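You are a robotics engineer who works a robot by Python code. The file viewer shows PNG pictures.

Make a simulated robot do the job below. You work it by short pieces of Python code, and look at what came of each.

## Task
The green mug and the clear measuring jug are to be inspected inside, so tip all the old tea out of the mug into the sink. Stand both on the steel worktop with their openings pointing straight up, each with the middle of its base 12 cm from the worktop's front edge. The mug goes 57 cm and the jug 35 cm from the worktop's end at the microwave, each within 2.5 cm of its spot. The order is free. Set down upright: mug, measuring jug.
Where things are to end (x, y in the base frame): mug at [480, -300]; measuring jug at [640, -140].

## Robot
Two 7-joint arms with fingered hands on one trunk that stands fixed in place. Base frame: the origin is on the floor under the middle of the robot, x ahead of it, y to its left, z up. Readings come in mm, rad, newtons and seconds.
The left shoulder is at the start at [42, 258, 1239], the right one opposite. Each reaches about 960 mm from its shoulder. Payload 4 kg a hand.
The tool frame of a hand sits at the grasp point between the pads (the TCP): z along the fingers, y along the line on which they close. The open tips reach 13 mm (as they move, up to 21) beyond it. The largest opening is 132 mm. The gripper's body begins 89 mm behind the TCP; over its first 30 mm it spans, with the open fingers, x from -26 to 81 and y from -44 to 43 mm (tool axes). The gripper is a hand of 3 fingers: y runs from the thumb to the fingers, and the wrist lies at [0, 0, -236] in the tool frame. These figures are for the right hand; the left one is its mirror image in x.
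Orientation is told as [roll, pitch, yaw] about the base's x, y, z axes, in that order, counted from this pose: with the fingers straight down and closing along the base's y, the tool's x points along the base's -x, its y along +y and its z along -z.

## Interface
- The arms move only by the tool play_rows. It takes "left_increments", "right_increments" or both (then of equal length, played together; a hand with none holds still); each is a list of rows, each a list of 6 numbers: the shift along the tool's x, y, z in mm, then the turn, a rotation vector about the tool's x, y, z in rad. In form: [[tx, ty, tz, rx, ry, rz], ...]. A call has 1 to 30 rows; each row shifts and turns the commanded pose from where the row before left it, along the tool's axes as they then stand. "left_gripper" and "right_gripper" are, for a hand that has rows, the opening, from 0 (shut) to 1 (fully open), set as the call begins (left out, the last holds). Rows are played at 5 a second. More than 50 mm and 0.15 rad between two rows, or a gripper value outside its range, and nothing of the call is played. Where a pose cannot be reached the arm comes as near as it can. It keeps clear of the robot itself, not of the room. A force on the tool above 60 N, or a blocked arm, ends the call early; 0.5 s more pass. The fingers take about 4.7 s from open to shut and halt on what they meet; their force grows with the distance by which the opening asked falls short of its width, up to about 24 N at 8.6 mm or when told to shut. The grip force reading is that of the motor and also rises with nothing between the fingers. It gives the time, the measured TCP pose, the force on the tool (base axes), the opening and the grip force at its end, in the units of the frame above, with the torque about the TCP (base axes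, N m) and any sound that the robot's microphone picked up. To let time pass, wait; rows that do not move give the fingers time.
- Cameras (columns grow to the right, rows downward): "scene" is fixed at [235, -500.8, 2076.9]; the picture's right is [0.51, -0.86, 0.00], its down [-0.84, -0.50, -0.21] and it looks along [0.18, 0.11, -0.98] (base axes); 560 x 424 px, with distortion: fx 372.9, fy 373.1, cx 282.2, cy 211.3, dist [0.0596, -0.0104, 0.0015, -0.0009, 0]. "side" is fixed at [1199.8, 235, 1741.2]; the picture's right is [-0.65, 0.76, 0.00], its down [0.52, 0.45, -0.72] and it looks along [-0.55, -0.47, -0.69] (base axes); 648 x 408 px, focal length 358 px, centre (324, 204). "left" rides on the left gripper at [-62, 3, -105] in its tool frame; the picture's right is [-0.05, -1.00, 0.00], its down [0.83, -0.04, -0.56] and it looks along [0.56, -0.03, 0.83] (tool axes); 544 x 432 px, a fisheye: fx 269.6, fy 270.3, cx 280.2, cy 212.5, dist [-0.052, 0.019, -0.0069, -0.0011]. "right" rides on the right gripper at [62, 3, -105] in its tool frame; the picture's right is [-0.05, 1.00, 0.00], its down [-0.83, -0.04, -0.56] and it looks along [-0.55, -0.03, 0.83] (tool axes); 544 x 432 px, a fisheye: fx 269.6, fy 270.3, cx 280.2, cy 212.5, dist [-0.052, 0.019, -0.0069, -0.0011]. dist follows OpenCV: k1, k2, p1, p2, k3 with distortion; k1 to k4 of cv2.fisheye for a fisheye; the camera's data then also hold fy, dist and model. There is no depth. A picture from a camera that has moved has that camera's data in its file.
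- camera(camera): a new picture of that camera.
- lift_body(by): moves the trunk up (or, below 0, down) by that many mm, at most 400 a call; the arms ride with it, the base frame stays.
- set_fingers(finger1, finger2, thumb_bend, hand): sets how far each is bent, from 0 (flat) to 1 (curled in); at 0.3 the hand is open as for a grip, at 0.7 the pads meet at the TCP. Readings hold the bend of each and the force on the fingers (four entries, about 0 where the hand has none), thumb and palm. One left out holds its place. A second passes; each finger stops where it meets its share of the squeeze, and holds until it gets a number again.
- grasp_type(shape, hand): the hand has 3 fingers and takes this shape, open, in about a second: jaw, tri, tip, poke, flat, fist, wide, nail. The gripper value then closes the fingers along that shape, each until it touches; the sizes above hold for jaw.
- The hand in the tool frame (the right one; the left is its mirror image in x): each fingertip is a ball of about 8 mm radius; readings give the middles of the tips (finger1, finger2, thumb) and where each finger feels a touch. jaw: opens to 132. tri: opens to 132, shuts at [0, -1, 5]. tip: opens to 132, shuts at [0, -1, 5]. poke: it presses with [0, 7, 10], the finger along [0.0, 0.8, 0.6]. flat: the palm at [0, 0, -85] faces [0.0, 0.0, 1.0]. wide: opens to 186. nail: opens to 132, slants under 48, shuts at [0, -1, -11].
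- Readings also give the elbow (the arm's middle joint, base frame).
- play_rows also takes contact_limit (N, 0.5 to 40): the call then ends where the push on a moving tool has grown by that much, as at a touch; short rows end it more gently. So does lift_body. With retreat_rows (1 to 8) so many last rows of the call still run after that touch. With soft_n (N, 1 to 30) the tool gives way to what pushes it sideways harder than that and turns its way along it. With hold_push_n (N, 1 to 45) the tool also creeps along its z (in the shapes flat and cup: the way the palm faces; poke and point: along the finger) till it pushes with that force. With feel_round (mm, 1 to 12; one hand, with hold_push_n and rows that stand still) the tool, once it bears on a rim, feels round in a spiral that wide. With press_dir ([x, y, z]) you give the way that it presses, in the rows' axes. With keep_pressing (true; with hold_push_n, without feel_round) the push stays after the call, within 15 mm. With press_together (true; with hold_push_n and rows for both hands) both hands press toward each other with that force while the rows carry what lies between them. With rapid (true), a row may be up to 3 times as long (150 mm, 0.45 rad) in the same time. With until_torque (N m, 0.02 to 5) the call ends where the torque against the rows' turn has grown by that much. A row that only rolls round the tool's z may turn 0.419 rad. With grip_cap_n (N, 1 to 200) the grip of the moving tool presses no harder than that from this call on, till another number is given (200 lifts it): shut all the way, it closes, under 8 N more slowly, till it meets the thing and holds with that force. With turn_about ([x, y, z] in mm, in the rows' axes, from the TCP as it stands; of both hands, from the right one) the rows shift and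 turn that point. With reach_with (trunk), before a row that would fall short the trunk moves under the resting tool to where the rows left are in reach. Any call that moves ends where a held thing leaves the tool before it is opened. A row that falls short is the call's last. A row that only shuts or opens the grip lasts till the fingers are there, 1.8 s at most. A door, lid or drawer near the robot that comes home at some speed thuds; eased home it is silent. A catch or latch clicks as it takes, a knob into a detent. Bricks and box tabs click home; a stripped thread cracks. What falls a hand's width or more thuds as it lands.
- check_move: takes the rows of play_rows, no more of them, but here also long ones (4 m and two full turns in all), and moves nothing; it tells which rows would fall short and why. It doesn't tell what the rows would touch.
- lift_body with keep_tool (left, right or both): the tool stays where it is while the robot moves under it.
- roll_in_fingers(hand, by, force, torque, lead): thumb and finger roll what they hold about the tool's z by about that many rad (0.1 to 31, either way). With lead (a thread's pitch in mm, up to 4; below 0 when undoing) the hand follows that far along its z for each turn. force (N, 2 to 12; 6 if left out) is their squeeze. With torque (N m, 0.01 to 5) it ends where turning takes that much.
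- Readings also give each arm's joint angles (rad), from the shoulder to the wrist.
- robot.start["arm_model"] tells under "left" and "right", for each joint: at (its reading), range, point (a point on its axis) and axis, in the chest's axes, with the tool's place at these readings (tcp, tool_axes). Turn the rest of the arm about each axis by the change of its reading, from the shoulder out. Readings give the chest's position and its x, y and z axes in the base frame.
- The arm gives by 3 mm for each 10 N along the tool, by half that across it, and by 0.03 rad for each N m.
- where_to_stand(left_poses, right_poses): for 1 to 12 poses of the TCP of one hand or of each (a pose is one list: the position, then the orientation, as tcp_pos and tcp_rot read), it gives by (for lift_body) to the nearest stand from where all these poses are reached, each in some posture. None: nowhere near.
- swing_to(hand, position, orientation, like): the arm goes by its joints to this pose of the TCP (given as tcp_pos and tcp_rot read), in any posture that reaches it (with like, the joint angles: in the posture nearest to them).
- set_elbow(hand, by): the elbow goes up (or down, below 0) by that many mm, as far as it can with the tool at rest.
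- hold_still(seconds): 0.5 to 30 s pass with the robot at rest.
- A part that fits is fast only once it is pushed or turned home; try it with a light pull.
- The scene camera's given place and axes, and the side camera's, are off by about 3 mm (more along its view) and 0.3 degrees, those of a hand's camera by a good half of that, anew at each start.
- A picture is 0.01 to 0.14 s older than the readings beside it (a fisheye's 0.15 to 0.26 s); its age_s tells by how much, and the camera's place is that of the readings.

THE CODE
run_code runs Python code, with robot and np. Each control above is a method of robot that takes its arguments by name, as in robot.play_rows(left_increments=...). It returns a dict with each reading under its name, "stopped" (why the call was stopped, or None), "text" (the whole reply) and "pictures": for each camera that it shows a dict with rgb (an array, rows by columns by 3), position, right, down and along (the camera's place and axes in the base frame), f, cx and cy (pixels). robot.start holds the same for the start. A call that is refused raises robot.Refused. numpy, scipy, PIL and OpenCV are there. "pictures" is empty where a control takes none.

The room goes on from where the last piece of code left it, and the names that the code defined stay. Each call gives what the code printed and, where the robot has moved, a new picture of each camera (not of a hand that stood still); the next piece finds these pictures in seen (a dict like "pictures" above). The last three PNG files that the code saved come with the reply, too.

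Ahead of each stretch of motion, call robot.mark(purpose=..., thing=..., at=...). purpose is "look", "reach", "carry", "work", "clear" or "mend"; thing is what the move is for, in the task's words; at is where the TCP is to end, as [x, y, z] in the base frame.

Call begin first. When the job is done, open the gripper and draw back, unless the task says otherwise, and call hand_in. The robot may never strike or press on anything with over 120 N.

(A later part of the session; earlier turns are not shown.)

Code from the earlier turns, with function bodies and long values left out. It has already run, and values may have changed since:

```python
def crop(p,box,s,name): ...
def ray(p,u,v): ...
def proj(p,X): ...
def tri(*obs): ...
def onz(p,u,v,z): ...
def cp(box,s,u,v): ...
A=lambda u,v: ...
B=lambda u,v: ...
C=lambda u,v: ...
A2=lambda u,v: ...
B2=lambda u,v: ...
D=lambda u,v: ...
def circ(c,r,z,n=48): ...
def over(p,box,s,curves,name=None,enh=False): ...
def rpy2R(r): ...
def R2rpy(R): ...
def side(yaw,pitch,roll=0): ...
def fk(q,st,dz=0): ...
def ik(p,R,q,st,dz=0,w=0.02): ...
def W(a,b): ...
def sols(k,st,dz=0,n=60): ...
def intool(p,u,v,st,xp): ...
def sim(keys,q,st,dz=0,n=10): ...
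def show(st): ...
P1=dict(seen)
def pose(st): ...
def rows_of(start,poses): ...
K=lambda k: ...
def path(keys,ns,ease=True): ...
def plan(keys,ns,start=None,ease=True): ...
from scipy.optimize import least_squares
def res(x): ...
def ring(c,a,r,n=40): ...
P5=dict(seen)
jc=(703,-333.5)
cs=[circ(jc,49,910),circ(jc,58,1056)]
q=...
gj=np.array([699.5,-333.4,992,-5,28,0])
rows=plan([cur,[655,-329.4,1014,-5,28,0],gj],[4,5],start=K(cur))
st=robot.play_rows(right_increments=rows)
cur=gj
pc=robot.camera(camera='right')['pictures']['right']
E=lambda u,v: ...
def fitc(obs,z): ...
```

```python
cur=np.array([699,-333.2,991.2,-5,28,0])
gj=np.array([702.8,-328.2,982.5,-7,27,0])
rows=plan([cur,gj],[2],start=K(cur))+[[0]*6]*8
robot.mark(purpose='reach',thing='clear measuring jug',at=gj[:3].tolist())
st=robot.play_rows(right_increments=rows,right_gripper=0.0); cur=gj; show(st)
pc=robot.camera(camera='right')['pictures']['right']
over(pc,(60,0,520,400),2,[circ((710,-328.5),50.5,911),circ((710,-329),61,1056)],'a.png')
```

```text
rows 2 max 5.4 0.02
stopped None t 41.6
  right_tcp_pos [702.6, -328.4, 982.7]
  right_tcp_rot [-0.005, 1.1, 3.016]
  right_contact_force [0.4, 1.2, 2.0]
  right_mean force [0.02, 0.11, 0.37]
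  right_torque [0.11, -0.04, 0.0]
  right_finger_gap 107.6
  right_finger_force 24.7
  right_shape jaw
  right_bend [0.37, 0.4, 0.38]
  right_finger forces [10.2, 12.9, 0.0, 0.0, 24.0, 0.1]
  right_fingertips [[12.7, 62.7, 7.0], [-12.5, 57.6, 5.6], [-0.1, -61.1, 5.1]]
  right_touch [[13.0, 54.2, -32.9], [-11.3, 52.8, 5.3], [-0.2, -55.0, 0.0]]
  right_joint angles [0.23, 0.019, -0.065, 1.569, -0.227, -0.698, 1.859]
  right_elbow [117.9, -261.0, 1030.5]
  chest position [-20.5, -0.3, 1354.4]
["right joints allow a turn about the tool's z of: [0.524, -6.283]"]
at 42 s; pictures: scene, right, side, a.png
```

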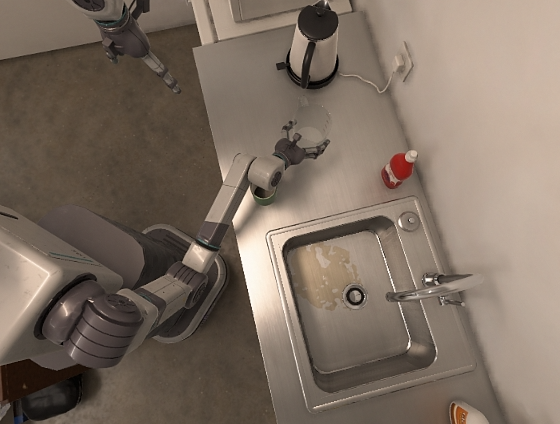

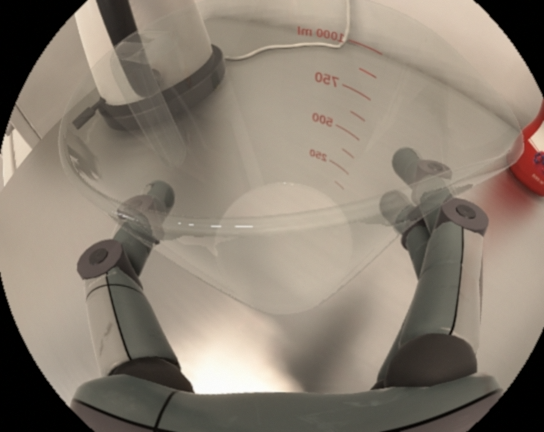

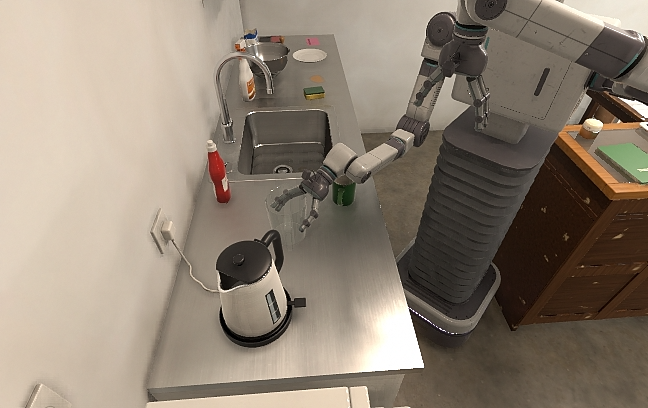

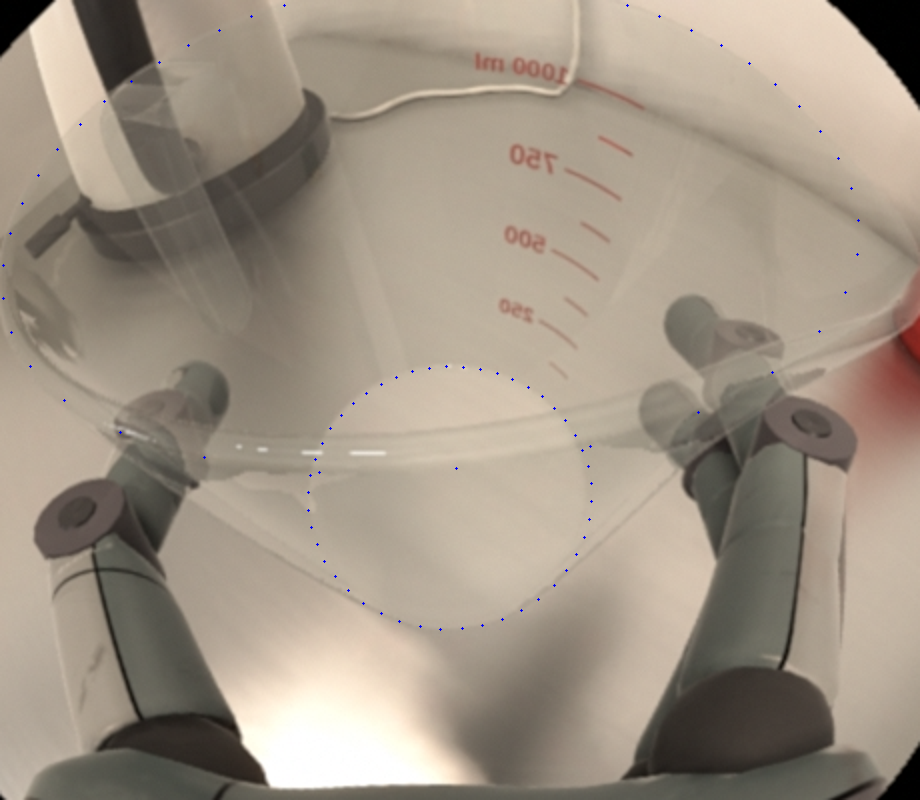

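```python
pj0=pc; pose_j0=pose(st)
off=pose_j0[1].T@(np.array([709.8,-328.2,910])-pose_j0[0]); print(off)
tp=np.array([639,-140,910])-side(3,27)@off; print(tp)
hj=np.r_[tp+[0,0,13],3,27,0]
rows=plan([cur,[700,-324,1012,-7,27,0],[664,-232,1022,-2,27,0],np.r_[tp+[2,-6,30],3,27,0],hj],[4,4,4,3],start=K(cur))
txt=robot.check_move(right_increments=rows)['text']; print(txt)
if 'every row is in reach' in txt:
    robot.mark(purpose='carry',thing='clear measuring jug',at=tp.tolist())
    st=robot.play_rows(right_increments=rows); cur=hj; show(st)
    pc=robot.camera(camera='right')['pictures']['right']
    p,R=pose(st); b=p+R@off; print(b)
    over(pc,(60,0,520,400),2,[circ(b,50.5,b[2]+1),circ(b,61,b[2]+146)],'a.png')
```

```text
[-61.5619702   -0.9037022   39.32527365]
[ 631.96648767 -141.27355316  982.70541773]
rows 15 max 31.8 0.029
every row is in reach
right fingertips at the last pose, as now bent (base frame): [[647.0, -202.0, 1003.0], [635.0, -198.0, 982.0], [633.0, -79.0, 993.0]]
stopped None t 44.9
  right_tcp_pos [632.8, -141.0, 996.0]
  right_tcp_rot [-0.003, 1.099, -3.097]
  right_contact_force [0.4, 0.5, -1.6]
  right_torque [-0.01, 0.01, 0.04]
  right_finger_gap 108.0
  right_finger_force 23.7
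  right_shape jaw
  right_bend [0.36, 0.39, 0.39]
  right_finger forces [8.6, 13.7, 0.1, 0.0, 22.6, 0.0]
  right_fingertips [[12.0, 64.6, 6.3], [-12.8, 58.5, 5.8], [-0.2, -59.9, 4.8]]
  right_touch [[12.5, 54.8, -33.7], [-11.4, 54.0, 5.3], [-0.3, -54.8, 0.7]]
  right_joint angles [0.052, -0.096, -0.351, 1.763, -0.45, -0.778, 1.974]
  right_elbow [55.9, -218.1, 1019.3]
  chest position [-20.6, -0.2, 1354.4]
["right joints allow a turn about the tool's z of: [0.0, -6.283]"]
[ 639.79487422 -139.66518266  923.2919537 ]
at 45 s; pictures: scene, right, side, a.png
```

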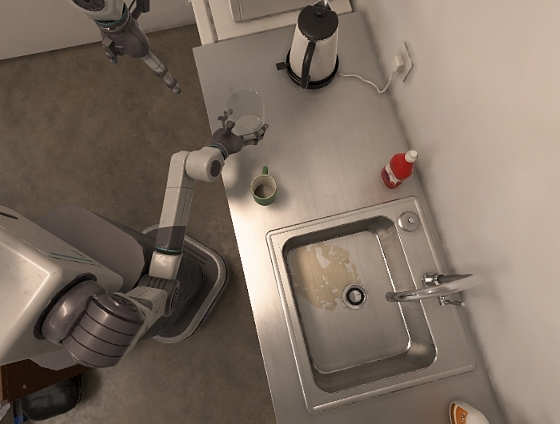

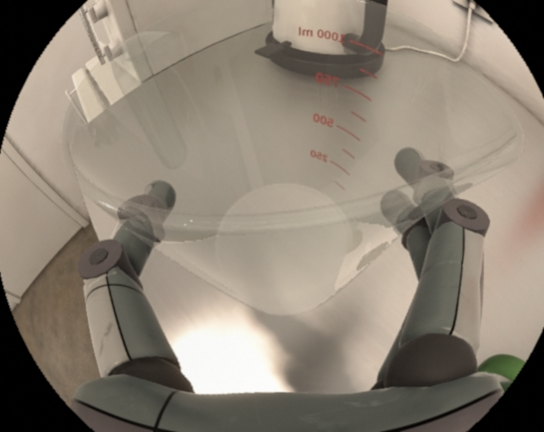

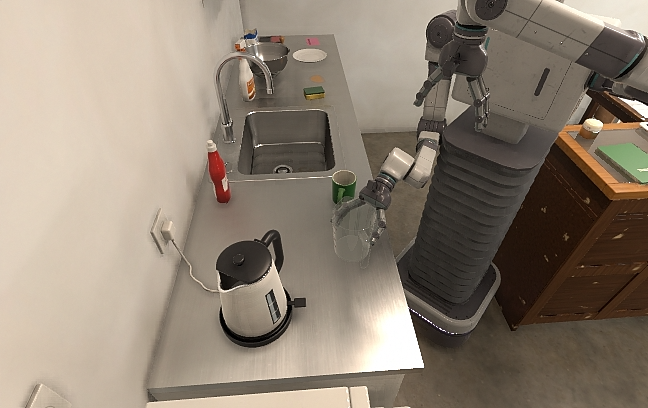

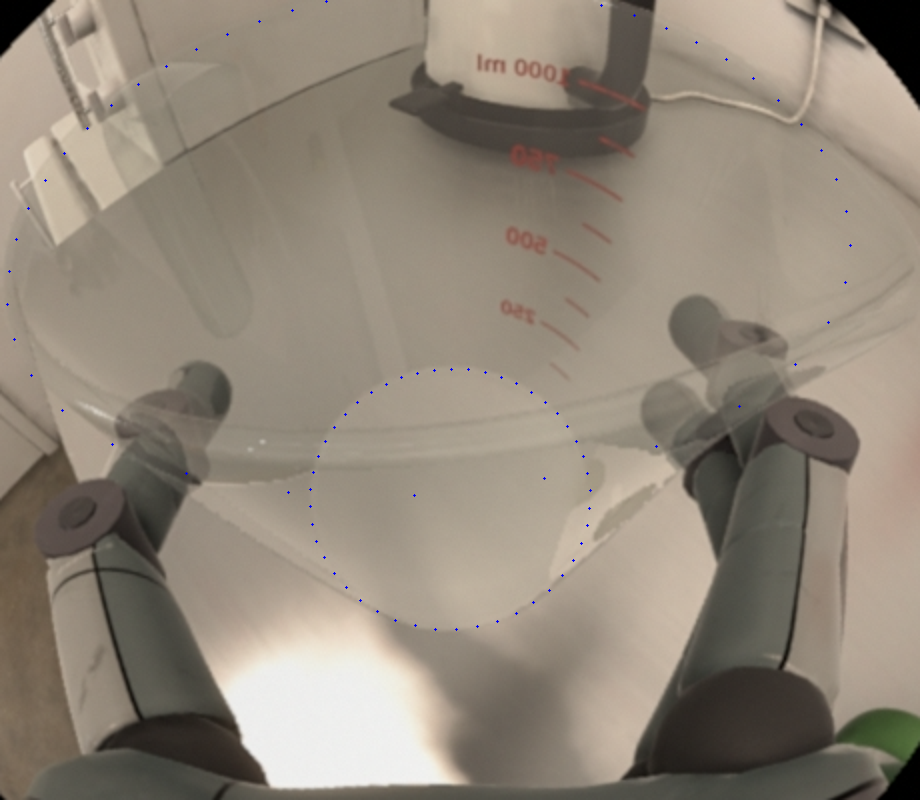

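```python
ks=[np.r_[cur[:2],z,cur[3:]] for z in (991.5,987.5,984.5,982.5,981,979.5)]
st=robot.play_rows(right_increments=rows_of(K(cur),[K(k) for k in ks]),contact_limit=3.0)
show(st)
```

```text
stopped stopped in row 6 (right hand): the force on the tool changed by as much as was asked; the commanded pose now lies on the row's line, as far along as the tool got t 46.8
  right_tcp_pos [631.6, -140.0, 982.5]
  right_tcp_rot [-0.008, 1.098, -3.099]
  right_contact_force [0.8, -0.4, -0.1]
  right_torque [0.02, 0.01, -0.02]
  right_finger_gap 106.9
  right_finger_force 24.1
  right_shape jaw
  right_bend [0.36, 0.39, 0.39]
  right_finger forces [7.1, 14.5, 0.1, 0.0, 22.2, 0.0]
  right_fingertips [[12.1, 63.2, 6.5], [-12.8, 58.5, 5.8], [-0.2, -59.9, 4.8]]
  right_touch [[13.0, 54.7, -33.6], [-10.8, 54.2, 5.2], [-0.3, -53.9, 1.1]]
  right_joint angles [0.042, -0.103, -0.342, 1.735, -0.461, -0.74, 1.979]
  right_elbow [52.8, -212.8, 1020.2]
  chest position [-21.3, -0.3, 1354.4]
["right joints allow a turn about the tool's z of: [0.0, -6.283]", "stopped in row 6 (right hand): the force on the tool changed by as much as was asked; the commanded pose now lies on the row's line, as far along as the tool got"]
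at 47 s; pictures: scene, right, side
```

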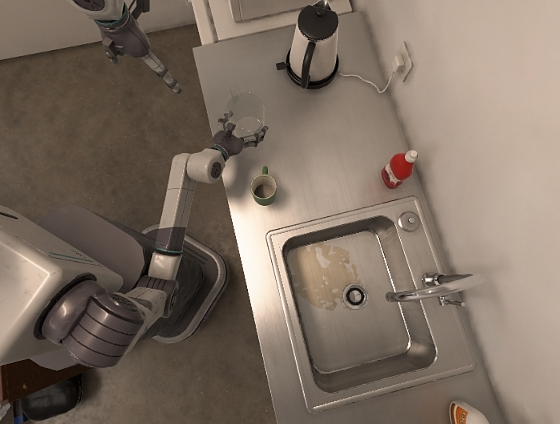

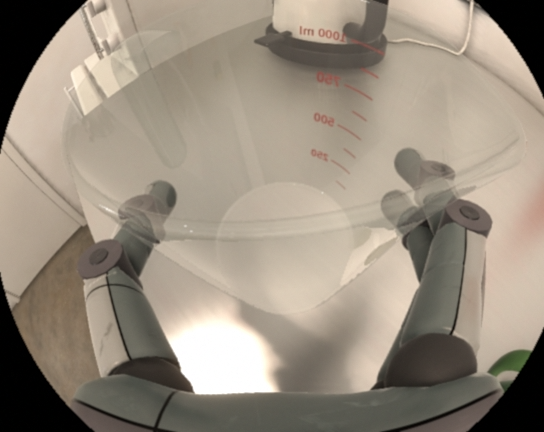

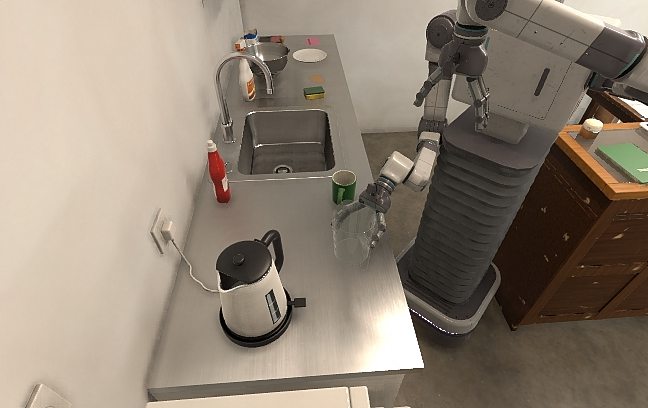

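```python
cur=np.array([631.8,-140.6,982.3,3,27,0])
end=np.array([505,-146,1065,3,30,0])
rows=[[0]*6]*5+plan([cur,[592,-143,989,3,27,0],[550,-145,1014,3,28,0],end],[3,2,4],start=K(cur))
txt=robot.check_move(right_increments=rows)['text']; print(txt)
if 'every row is in reach' in txt:
    robot.mark(purpose='clear',thing='clear measuring jug',at=end[:3].tolist())
    st=robot.play_rows(right_increments=rows,right_gripper=1.0); cur=end; show(st)
    F={c:robot.camera(camera=c)['pictures'][c] for c in ('right','left','scene','side')}
    cs=[circ((480,-300),40,1007),circ((640,-140),50.5,911),circ((640,-140),61,1056)]
    over(F['right'],(100,0,544,400),2,cs,'a.png'); over(F['left'],(300,0,500,200),5,cs,'b.png'); over(F['scene'],(195,60,325,220),6,cs,'c.png')
```

```text
rows 9 max 25.3 0.011
every row is in reach
right fingertips at the last pose, as now bent (base frame): [[520.0, -208.0, 1072.0], [507.0, -204.0, 1051.0], [507.0, -85.0, 1062.0]]
stopped None t 51.1
  right_tcp_pos [504.5, -145.8, 1065.1]
  right_tcp_rot [-0.002, 1.049, -3.095]
  right_contact_force [-0.2, -0.2, -0.5]
  right_torque [0.01, 0.0, -0.01]
  right_finger_gap 132.1
  right_finger_force 0.0
  right_shape jaw
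  right_bend [0.3, 0.3, 0.29]
  right_finger forces [0.0, 0.1, 0.0, 0.0, 0.0, 0.0]
  right_fingertips [[11.9, 73.5, 4.7], [-11.7, 74.8, 5.3], [-0.7, -74.6, 5.4]]
  right_joint angles [-0.222, -0.08, -0.468, 2.246, -0.497, -1.045, 1.876]
  right_elbow [-36.0, -220.0, 1019.6]
  chest position [-20.5, 0.1, 1355.7]
["right joints allow a turn about the tool's z of: [0.0, -6.283]"]
at 51 s; pictures: scene, right, side, a.png, b.png, c.png
```

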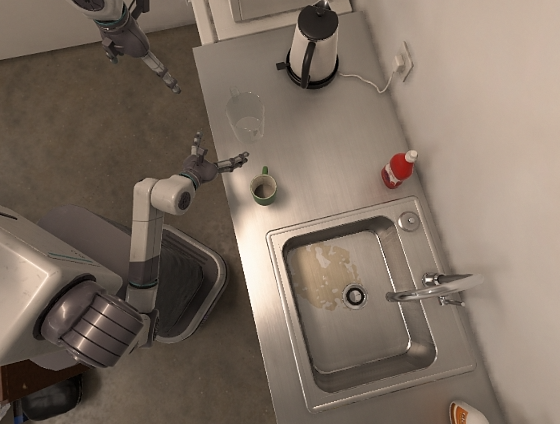

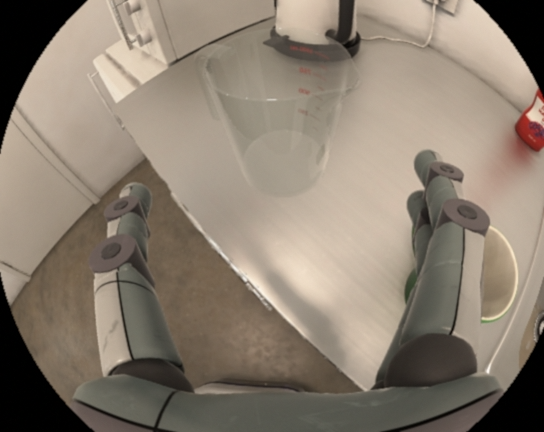

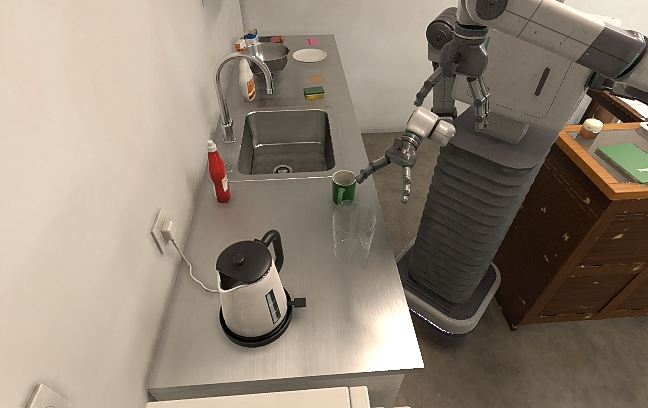

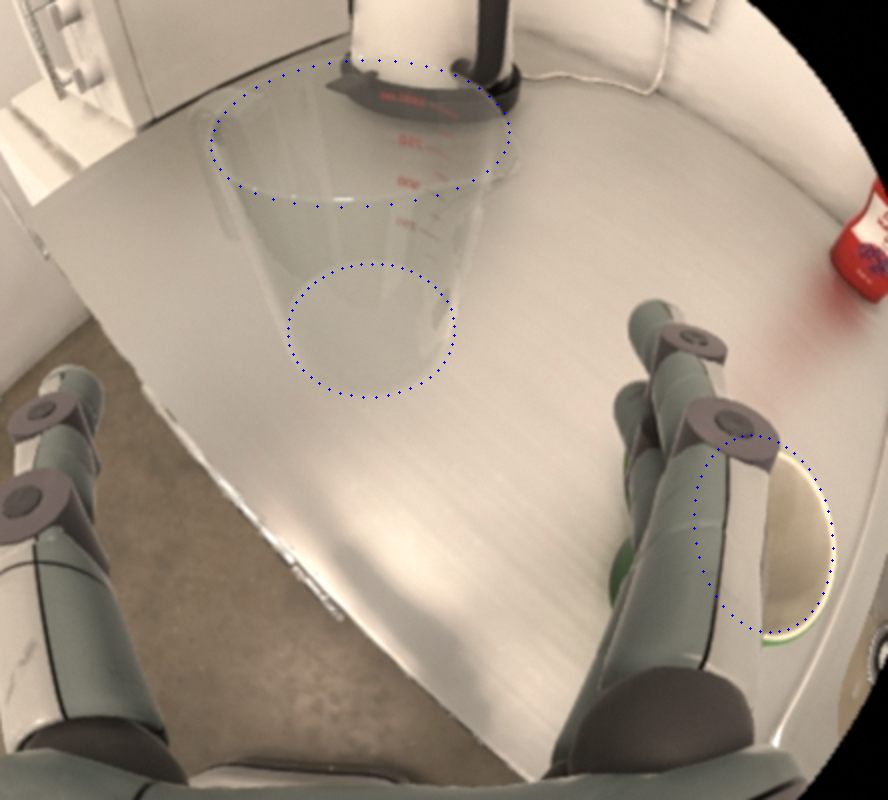

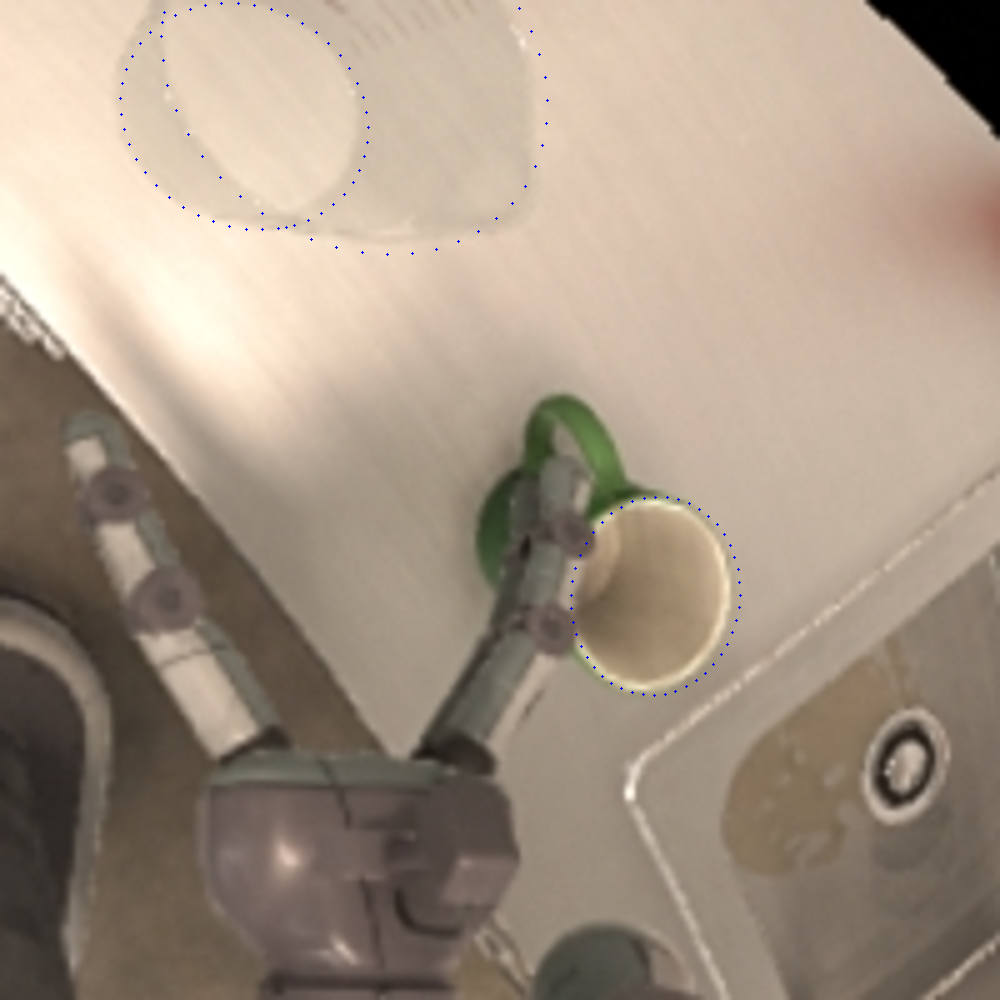

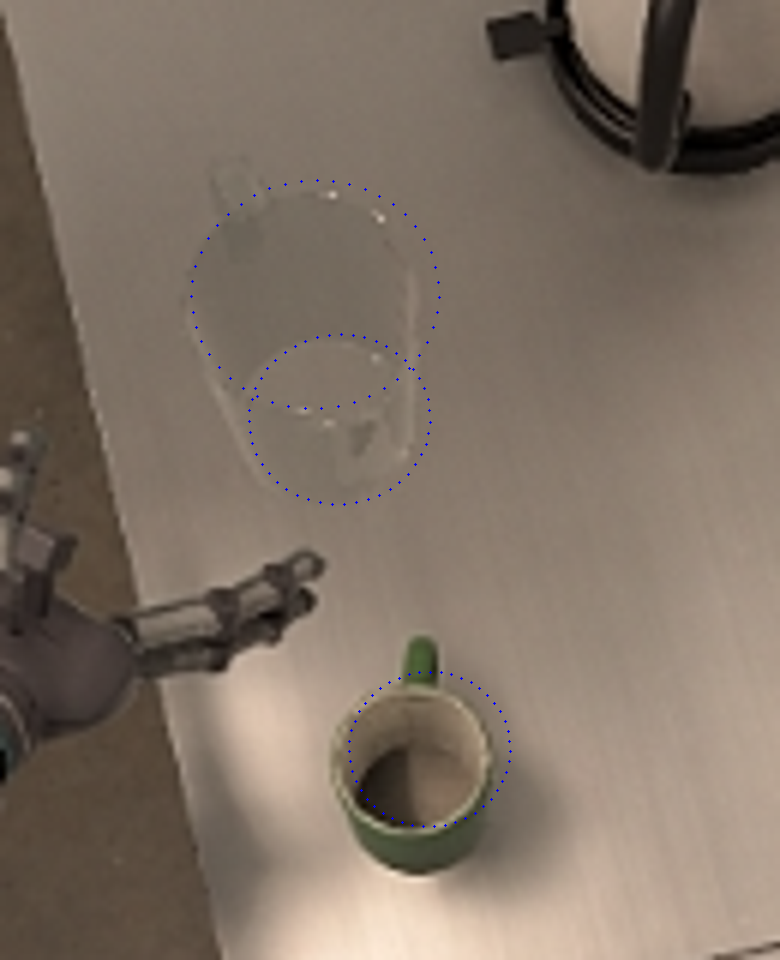

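Request:
hand_in()

```text
Handed in.
```

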